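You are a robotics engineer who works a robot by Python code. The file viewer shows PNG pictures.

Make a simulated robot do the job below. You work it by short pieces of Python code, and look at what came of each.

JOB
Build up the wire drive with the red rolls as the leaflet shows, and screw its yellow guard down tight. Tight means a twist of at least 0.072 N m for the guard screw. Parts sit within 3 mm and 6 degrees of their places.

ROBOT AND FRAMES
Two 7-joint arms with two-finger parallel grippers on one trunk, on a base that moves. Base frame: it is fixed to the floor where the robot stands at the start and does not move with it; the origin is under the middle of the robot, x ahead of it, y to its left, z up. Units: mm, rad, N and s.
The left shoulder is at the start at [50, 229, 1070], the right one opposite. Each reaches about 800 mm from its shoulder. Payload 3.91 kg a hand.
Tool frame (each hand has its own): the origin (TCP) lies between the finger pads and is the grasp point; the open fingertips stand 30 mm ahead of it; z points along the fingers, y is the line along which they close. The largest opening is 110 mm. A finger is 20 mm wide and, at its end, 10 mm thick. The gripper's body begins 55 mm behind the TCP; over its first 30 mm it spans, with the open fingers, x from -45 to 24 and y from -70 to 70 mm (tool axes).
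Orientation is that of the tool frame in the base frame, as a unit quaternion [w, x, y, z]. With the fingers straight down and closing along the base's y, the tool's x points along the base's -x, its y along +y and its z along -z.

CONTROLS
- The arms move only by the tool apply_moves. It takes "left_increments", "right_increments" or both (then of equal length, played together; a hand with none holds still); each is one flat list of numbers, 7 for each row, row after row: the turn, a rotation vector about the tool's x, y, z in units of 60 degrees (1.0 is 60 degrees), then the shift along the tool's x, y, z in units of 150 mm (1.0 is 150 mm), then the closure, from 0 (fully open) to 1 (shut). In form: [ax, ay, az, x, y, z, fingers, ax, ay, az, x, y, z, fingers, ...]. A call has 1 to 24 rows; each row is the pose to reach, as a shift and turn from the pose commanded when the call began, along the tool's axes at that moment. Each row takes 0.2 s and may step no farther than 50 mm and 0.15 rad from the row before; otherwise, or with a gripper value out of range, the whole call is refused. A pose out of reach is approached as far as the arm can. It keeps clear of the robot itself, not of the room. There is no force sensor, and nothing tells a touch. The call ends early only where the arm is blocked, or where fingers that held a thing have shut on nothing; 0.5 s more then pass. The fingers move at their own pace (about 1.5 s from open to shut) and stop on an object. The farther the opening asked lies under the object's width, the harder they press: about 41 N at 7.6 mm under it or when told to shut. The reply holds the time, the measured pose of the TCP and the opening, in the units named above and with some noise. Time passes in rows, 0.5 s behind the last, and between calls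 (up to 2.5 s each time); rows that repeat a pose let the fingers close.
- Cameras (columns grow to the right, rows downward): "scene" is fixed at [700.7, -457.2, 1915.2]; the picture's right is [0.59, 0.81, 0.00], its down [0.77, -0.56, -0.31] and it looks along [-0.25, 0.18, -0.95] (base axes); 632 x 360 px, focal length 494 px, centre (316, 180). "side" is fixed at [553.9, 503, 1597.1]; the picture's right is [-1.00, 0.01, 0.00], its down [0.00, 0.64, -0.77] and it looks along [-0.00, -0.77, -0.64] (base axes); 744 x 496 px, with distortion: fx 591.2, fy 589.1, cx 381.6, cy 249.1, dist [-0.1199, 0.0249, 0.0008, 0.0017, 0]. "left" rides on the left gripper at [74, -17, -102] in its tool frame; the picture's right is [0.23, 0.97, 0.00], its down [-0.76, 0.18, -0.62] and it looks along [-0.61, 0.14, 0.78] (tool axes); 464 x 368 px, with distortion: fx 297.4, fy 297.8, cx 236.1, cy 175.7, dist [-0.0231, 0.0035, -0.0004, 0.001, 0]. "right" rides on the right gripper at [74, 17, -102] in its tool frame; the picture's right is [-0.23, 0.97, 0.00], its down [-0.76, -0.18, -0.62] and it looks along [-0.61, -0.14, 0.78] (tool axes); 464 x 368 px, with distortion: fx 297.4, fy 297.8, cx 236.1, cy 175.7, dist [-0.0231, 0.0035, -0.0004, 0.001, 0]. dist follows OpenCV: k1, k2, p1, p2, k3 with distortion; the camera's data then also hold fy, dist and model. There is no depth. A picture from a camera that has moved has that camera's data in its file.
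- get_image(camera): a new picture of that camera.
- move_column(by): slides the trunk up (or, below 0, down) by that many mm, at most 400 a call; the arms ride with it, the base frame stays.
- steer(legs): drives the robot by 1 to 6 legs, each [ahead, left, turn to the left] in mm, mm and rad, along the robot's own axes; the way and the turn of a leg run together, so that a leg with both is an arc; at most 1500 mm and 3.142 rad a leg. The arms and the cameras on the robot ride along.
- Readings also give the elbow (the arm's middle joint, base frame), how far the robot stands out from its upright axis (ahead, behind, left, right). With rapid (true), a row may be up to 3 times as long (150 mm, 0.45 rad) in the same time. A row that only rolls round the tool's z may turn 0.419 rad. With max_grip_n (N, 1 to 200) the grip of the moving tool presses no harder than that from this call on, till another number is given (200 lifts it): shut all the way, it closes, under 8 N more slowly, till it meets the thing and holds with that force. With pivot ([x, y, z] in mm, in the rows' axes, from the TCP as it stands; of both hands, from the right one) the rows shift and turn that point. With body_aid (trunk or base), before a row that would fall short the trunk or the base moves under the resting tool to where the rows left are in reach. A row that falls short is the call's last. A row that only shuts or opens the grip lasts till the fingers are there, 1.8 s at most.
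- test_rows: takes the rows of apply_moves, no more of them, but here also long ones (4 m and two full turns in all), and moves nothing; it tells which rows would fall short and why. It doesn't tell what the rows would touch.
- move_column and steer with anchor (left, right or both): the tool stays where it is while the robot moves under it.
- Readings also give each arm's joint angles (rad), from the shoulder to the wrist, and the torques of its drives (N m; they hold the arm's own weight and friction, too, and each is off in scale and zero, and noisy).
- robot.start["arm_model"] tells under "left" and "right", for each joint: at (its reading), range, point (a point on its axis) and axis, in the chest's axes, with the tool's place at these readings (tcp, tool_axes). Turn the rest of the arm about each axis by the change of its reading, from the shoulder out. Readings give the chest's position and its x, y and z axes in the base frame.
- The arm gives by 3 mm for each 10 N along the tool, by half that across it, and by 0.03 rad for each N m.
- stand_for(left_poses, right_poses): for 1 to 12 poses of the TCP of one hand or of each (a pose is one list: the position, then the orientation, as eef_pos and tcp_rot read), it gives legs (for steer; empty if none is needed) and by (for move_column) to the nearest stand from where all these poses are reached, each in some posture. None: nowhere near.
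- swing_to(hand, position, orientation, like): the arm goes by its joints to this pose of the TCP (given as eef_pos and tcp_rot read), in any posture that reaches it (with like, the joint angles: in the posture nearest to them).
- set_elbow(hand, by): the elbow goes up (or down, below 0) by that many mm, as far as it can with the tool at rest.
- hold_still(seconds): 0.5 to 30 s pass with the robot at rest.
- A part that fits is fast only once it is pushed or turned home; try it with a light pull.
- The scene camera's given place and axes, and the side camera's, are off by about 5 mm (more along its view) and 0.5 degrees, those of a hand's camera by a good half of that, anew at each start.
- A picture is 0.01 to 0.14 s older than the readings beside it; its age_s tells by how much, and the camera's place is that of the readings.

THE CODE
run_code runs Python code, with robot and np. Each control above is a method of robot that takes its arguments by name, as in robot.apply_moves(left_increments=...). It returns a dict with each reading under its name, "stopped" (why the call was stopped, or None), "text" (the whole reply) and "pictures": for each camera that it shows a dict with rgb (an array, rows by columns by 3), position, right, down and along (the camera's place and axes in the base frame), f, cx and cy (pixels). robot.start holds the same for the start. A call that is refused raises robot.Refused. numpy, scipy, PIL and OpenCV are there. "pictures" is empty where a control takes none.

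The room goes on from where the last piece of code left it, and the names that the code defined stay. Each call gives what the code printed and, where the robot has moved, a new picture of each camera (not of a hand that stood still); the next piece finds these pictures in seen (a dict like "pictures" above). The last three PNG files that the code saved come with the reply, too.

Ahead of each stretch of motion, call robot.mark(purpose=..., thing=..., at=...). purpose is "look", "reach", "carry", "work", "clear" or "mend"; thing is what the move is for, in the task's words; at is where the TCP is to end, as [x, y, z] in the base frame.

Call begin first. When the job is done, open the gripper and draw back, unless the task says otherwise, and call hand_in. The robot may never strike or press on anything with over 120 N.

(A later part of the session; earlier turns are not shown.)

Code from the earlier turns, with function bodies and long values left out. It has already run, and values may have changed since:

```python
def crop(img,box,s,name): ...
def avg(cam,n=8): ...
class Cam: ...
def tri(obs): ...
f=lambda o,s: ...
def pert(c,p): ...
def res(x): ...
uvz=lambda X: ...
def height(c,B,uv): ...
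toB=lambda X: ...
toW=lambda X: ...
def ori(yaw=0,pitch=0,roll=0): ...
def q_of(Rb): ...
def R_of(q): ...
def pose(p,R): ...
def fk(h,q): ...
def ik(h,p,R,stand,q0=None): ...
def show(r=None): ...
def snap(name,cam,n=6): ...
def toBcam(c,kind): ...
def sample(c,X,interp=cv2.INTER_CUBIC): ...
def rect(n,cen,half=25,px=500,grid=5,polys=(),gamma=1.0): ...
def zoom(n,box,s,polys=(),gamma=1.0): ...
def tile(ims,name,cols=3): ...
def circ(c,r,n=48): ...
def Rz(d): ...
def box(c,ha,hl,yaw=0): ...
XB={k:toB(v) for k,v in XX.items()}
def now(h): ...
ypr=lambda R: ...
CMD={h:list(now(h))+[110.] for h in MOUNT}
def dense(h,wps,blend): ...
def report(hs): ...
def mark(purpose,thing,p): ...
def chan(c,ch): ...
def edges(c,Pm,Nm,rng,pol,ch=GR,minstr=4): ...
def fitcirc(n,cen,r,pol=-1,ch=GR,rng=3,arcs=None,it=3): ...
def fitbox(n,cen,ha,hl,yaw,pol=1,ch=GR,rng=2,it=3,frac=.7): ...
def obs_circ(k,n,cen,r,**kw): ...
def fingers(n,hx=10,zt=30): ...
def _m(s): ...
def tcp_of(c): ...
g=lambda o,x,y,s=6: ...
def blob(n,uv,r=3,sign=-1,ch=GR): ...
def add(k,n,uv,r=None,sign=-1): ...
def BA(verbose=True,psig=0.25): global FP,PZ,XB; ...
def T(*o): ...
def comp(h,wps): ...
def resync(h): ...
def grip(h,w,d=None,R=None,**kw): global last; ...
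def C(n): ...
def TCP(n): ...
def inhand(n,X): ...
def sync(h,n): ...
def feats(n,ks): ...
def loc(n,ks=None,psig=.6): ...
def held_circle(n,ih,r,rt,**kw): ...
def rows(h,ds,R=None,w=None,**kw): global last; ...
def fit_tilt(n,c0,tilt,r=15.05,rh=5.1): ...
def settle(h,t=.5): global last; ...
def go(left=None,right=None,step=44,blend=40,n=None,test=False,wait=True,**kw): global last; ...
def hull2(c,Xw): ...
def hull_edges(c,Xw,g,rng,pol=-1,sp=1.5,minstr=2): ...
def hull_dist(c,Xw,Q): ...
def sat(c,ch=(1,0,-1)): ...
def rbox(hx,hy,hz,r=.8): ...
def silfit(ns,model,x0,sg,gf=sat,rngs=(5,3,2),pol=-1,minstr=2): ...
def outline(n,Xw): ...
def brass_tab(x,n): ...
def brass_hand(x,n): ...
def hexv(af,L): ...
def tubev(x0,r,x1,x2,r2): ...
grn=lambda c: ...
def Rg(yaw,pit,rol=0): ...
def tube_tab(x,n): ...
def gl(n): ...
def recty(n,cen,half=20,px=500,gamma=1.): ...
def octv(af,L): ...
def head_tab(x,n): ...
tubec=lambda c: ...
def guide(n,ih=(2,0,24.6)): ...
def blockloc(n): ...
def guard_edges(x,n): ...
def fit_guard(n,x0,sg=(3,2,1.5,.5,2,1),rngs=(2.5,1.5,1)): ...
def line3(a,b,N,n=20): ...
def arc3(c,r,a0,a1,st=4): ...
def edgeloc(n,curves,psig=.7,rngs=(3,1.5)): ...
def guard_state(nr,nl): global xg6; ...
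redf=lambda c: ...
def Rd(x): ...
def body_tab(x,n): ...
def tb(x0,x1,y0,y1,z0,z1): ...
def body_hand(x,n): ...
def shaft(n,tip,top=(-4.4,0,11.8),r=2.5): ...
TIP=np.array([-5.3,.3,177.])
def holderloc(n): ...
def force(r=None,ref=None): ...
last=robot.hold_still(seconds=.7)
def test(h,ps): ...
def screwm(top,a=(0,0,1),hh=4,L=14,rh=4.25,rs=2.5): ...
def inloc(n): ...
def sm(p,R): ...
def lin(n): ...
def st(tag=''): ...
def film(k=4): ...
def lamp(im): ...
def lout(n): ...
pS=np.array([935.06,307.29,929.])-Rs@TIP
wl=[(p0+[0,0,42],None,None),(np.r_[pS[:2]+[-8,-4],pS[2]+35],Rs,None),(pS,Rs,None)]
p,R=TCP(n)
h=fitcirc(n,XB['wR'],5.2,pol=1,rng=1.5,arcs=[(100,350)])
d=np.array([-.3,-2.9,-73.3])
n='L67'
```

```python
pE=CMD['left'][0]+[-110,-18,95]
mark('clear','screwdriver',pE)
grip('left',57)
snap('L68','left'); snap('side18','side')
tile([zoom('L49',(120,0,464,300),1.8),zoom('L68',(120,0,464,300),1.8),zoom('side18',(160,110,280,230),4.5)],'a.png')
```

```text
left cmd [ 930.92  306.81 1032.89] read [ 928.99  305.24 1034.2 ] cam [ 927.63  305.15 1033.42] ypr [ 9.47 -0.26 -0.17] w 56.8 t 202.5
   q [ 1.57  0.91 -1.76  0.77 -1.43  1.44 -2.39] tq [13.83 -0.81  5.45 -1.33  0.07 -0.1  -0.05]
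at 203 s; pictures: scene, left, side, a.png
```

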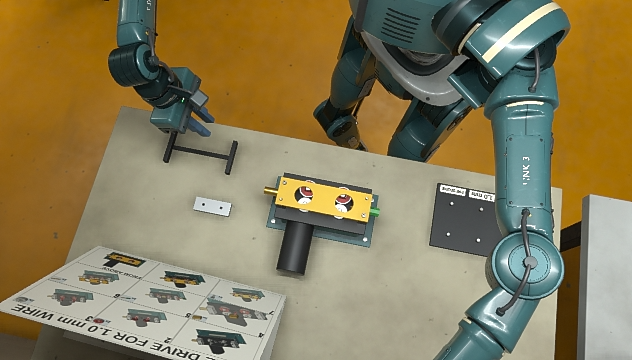

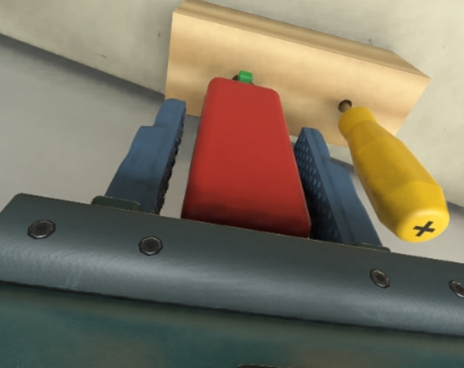

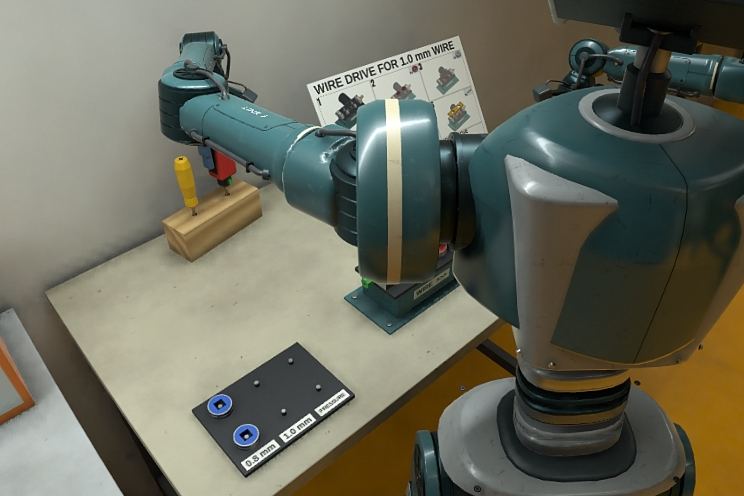

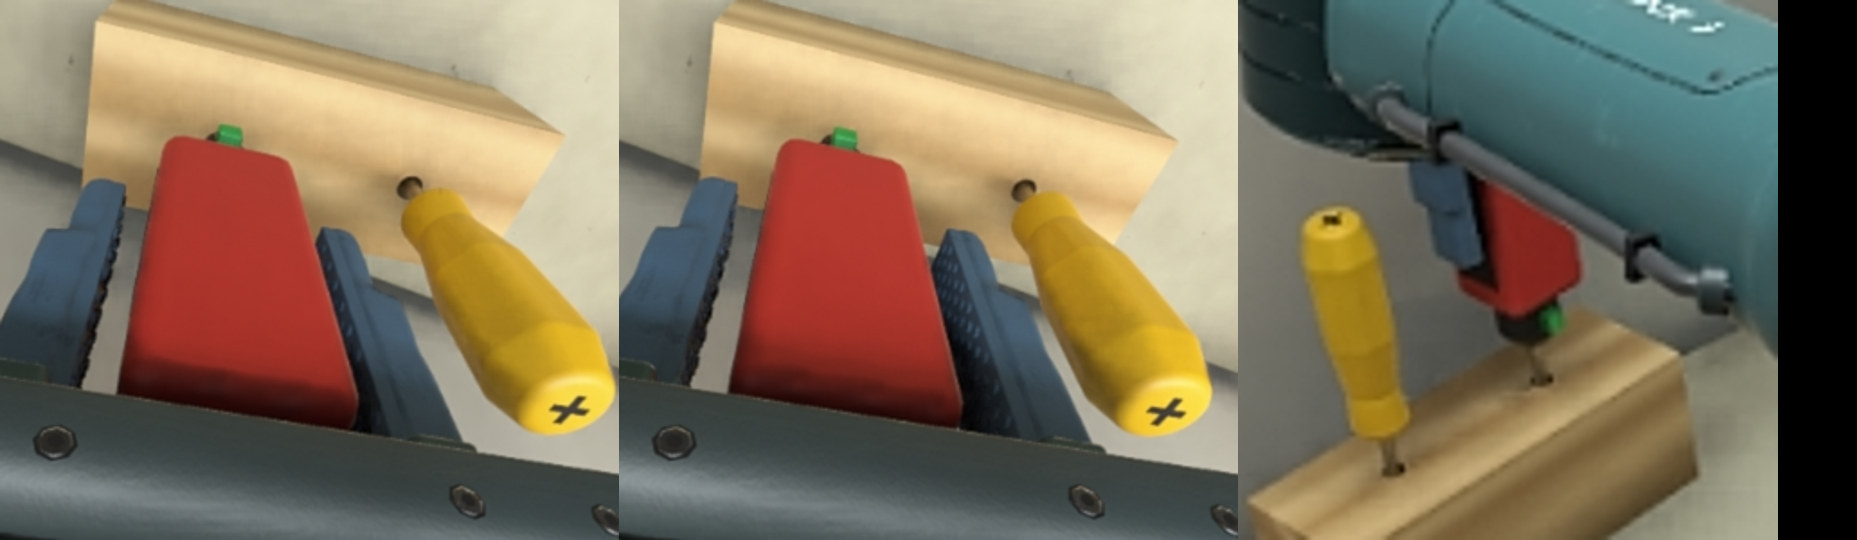

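```python
p0=CMD['left'][0].copy()
wl=[(p0+[-6,-1,75],None,57),(pE,None,100)]
wr=[(CMD['right'][0].copy(),None,100)]
try:
    go(left=wl,right=wr,blend=25,step=36,test=True); ok=True
except Exception as e:
    print('err',e); ok=False
if ok:
    go(left=wl,right=wr,blend=25,step=36,wait=False)
    snap('scene18','scene',10); snap('side19','side',10); snap('L69','left')
    tile([zoom('scene18',(255,165,390,255),6),zoom('side19',(150,110,290,270),4)],'a.png')
```

```text
7 every row is in reach
left cmd [ 820.92  288.81 1127.89] read [ 820.85  288.59 1126.8 ] cam [ 819.77  289.23 1128.03] ypr [ 9.29 -0.09 -0.18] w 100.2 t 204.3
   q [ 1.85  1.17 -1.78  1.47 -1.46  1.62 -1.95] tq [10.79 -3.42  7.71 -1.36  0.15 -0.03 -0.11]
right cmd [ 460.  -90. 1040.] read [ 461.77  -90.18 1043.  ] cam [ 461.44  -90.93 1041.89] ypr [-90.06 -21.23   0.14] w 100.2 t 204.3
   q [ 1.53  0.53 -1.65  1.5  -1.23  1.39 -1.39] tq [13.35 -0.28  6.66  0.17  0.38 -0.19 -0.03]
at 204 s; pictures: scene, right, left, side, a.png
```

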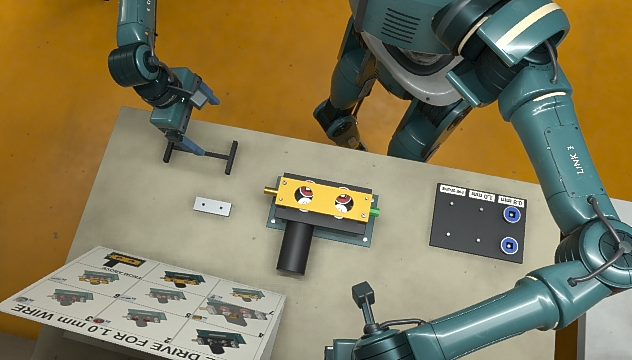

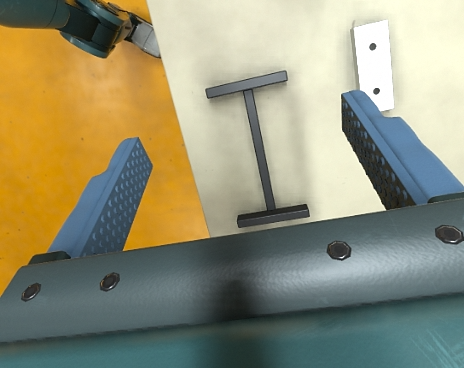

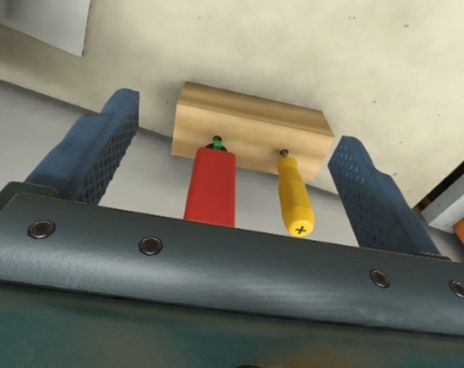

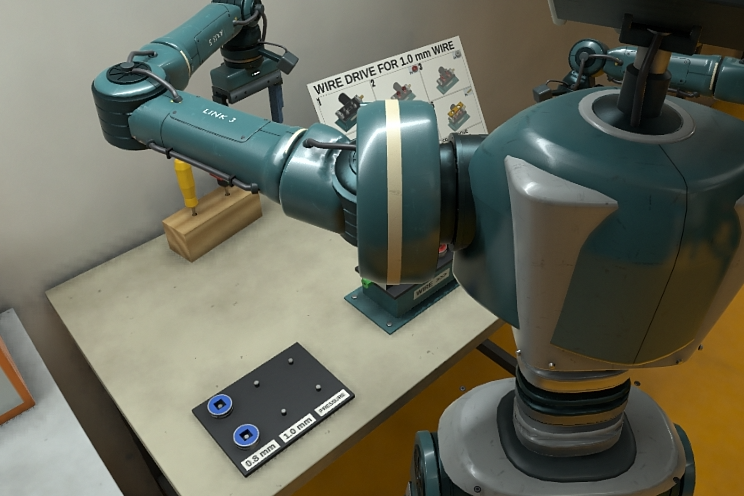

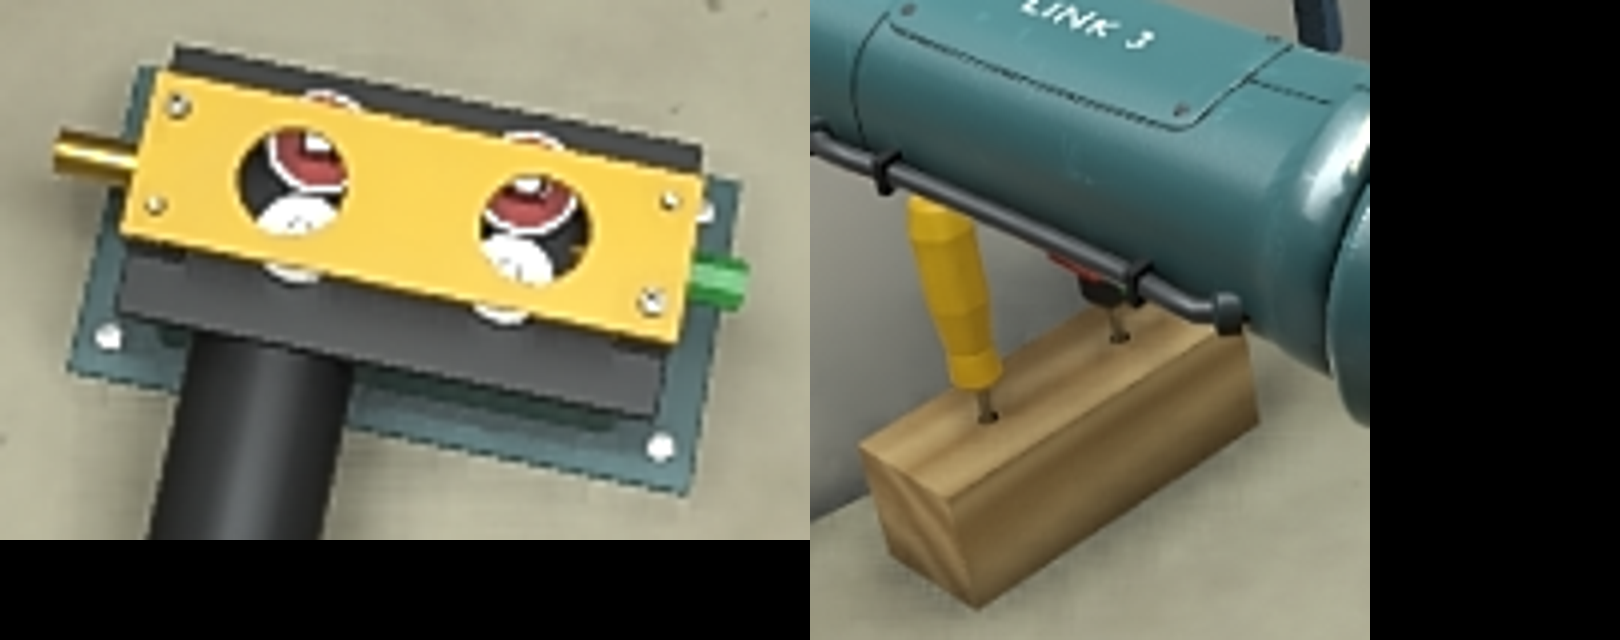

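```python
def gcen(n,box):
    a=C(n).rgb[box[1]:box[3],box[0]:box[2]].astype(float); w=np.clip(a[...,1]-np.maximum(a[...,0],a[...,2])-20,0,30); yy,xx=np.mgrid[box[1]:box[3],box[0]:box[2]]
    return (np.array([(w*xx).sum(),(w*yy).sum()])/max(w.sum(),1)).round(2), round(w.sum()/30,1)
for k in ('scene3','scene5','scene9','scene10','scene11','scene12','scene13','scene18'): print(k,gcen(k,(362,200,392,224)))
ln=lambda l,z:[[534,l,z],[546,l,z]]
tile([zoom('scene0',(0,90,632,360),1.4),zoom('scene18',(0,90,632,360),1.4),zoom('L63',(175,0,300,60),7,[ln(224.8,931)]),zoom('L65',(315,95,405,145),8,[ln(224.8,931)])],'a.png',2)
```

```text
scene3 (array([0., 0.]), np.float64(0.0))
scene5 (array([374.4 , 211.47]), np.float64(68.7))
scene9 (array([0., 0.]), np.float64(0.0))
scene10 (array([0., 0.]), np.float64(0.0))
scene11 (array([0., 0.]), np.float64(0.0))
scene12 (array([374.36, 211.39]), np.float64(70.9))
scene13 (array([374.37, 211.39]), np.float64(70.7))
scene18 (array([374.37, 211.43]), np.float64(72.4))
at 204 s; pictures: a.png
```

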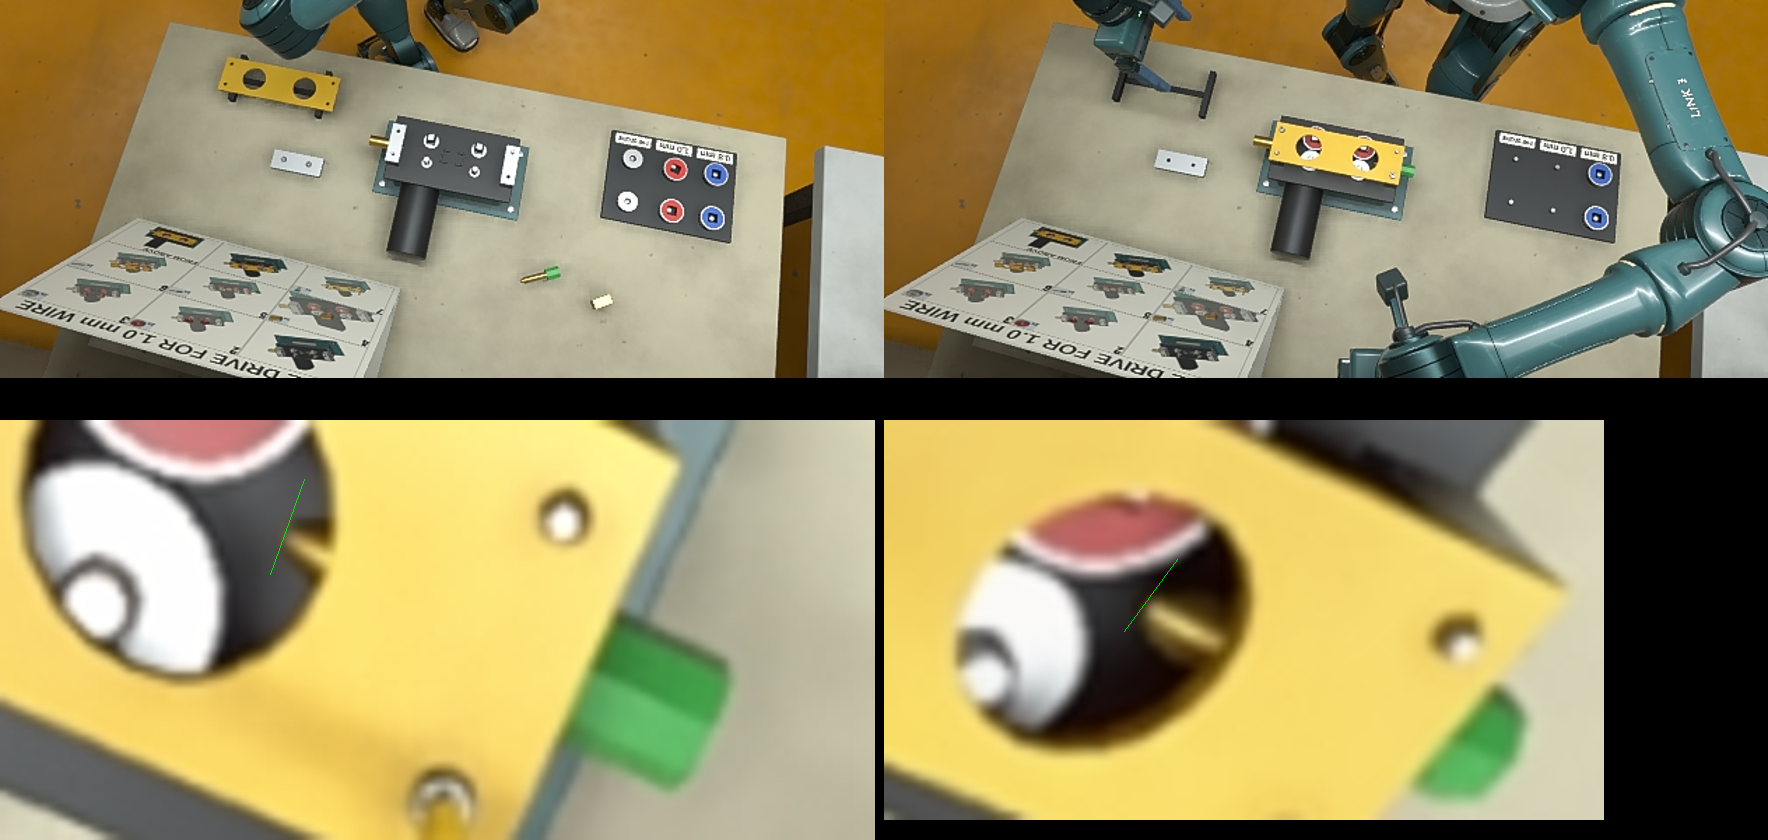

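Request:
hand_in()

```text
Handed in.
```

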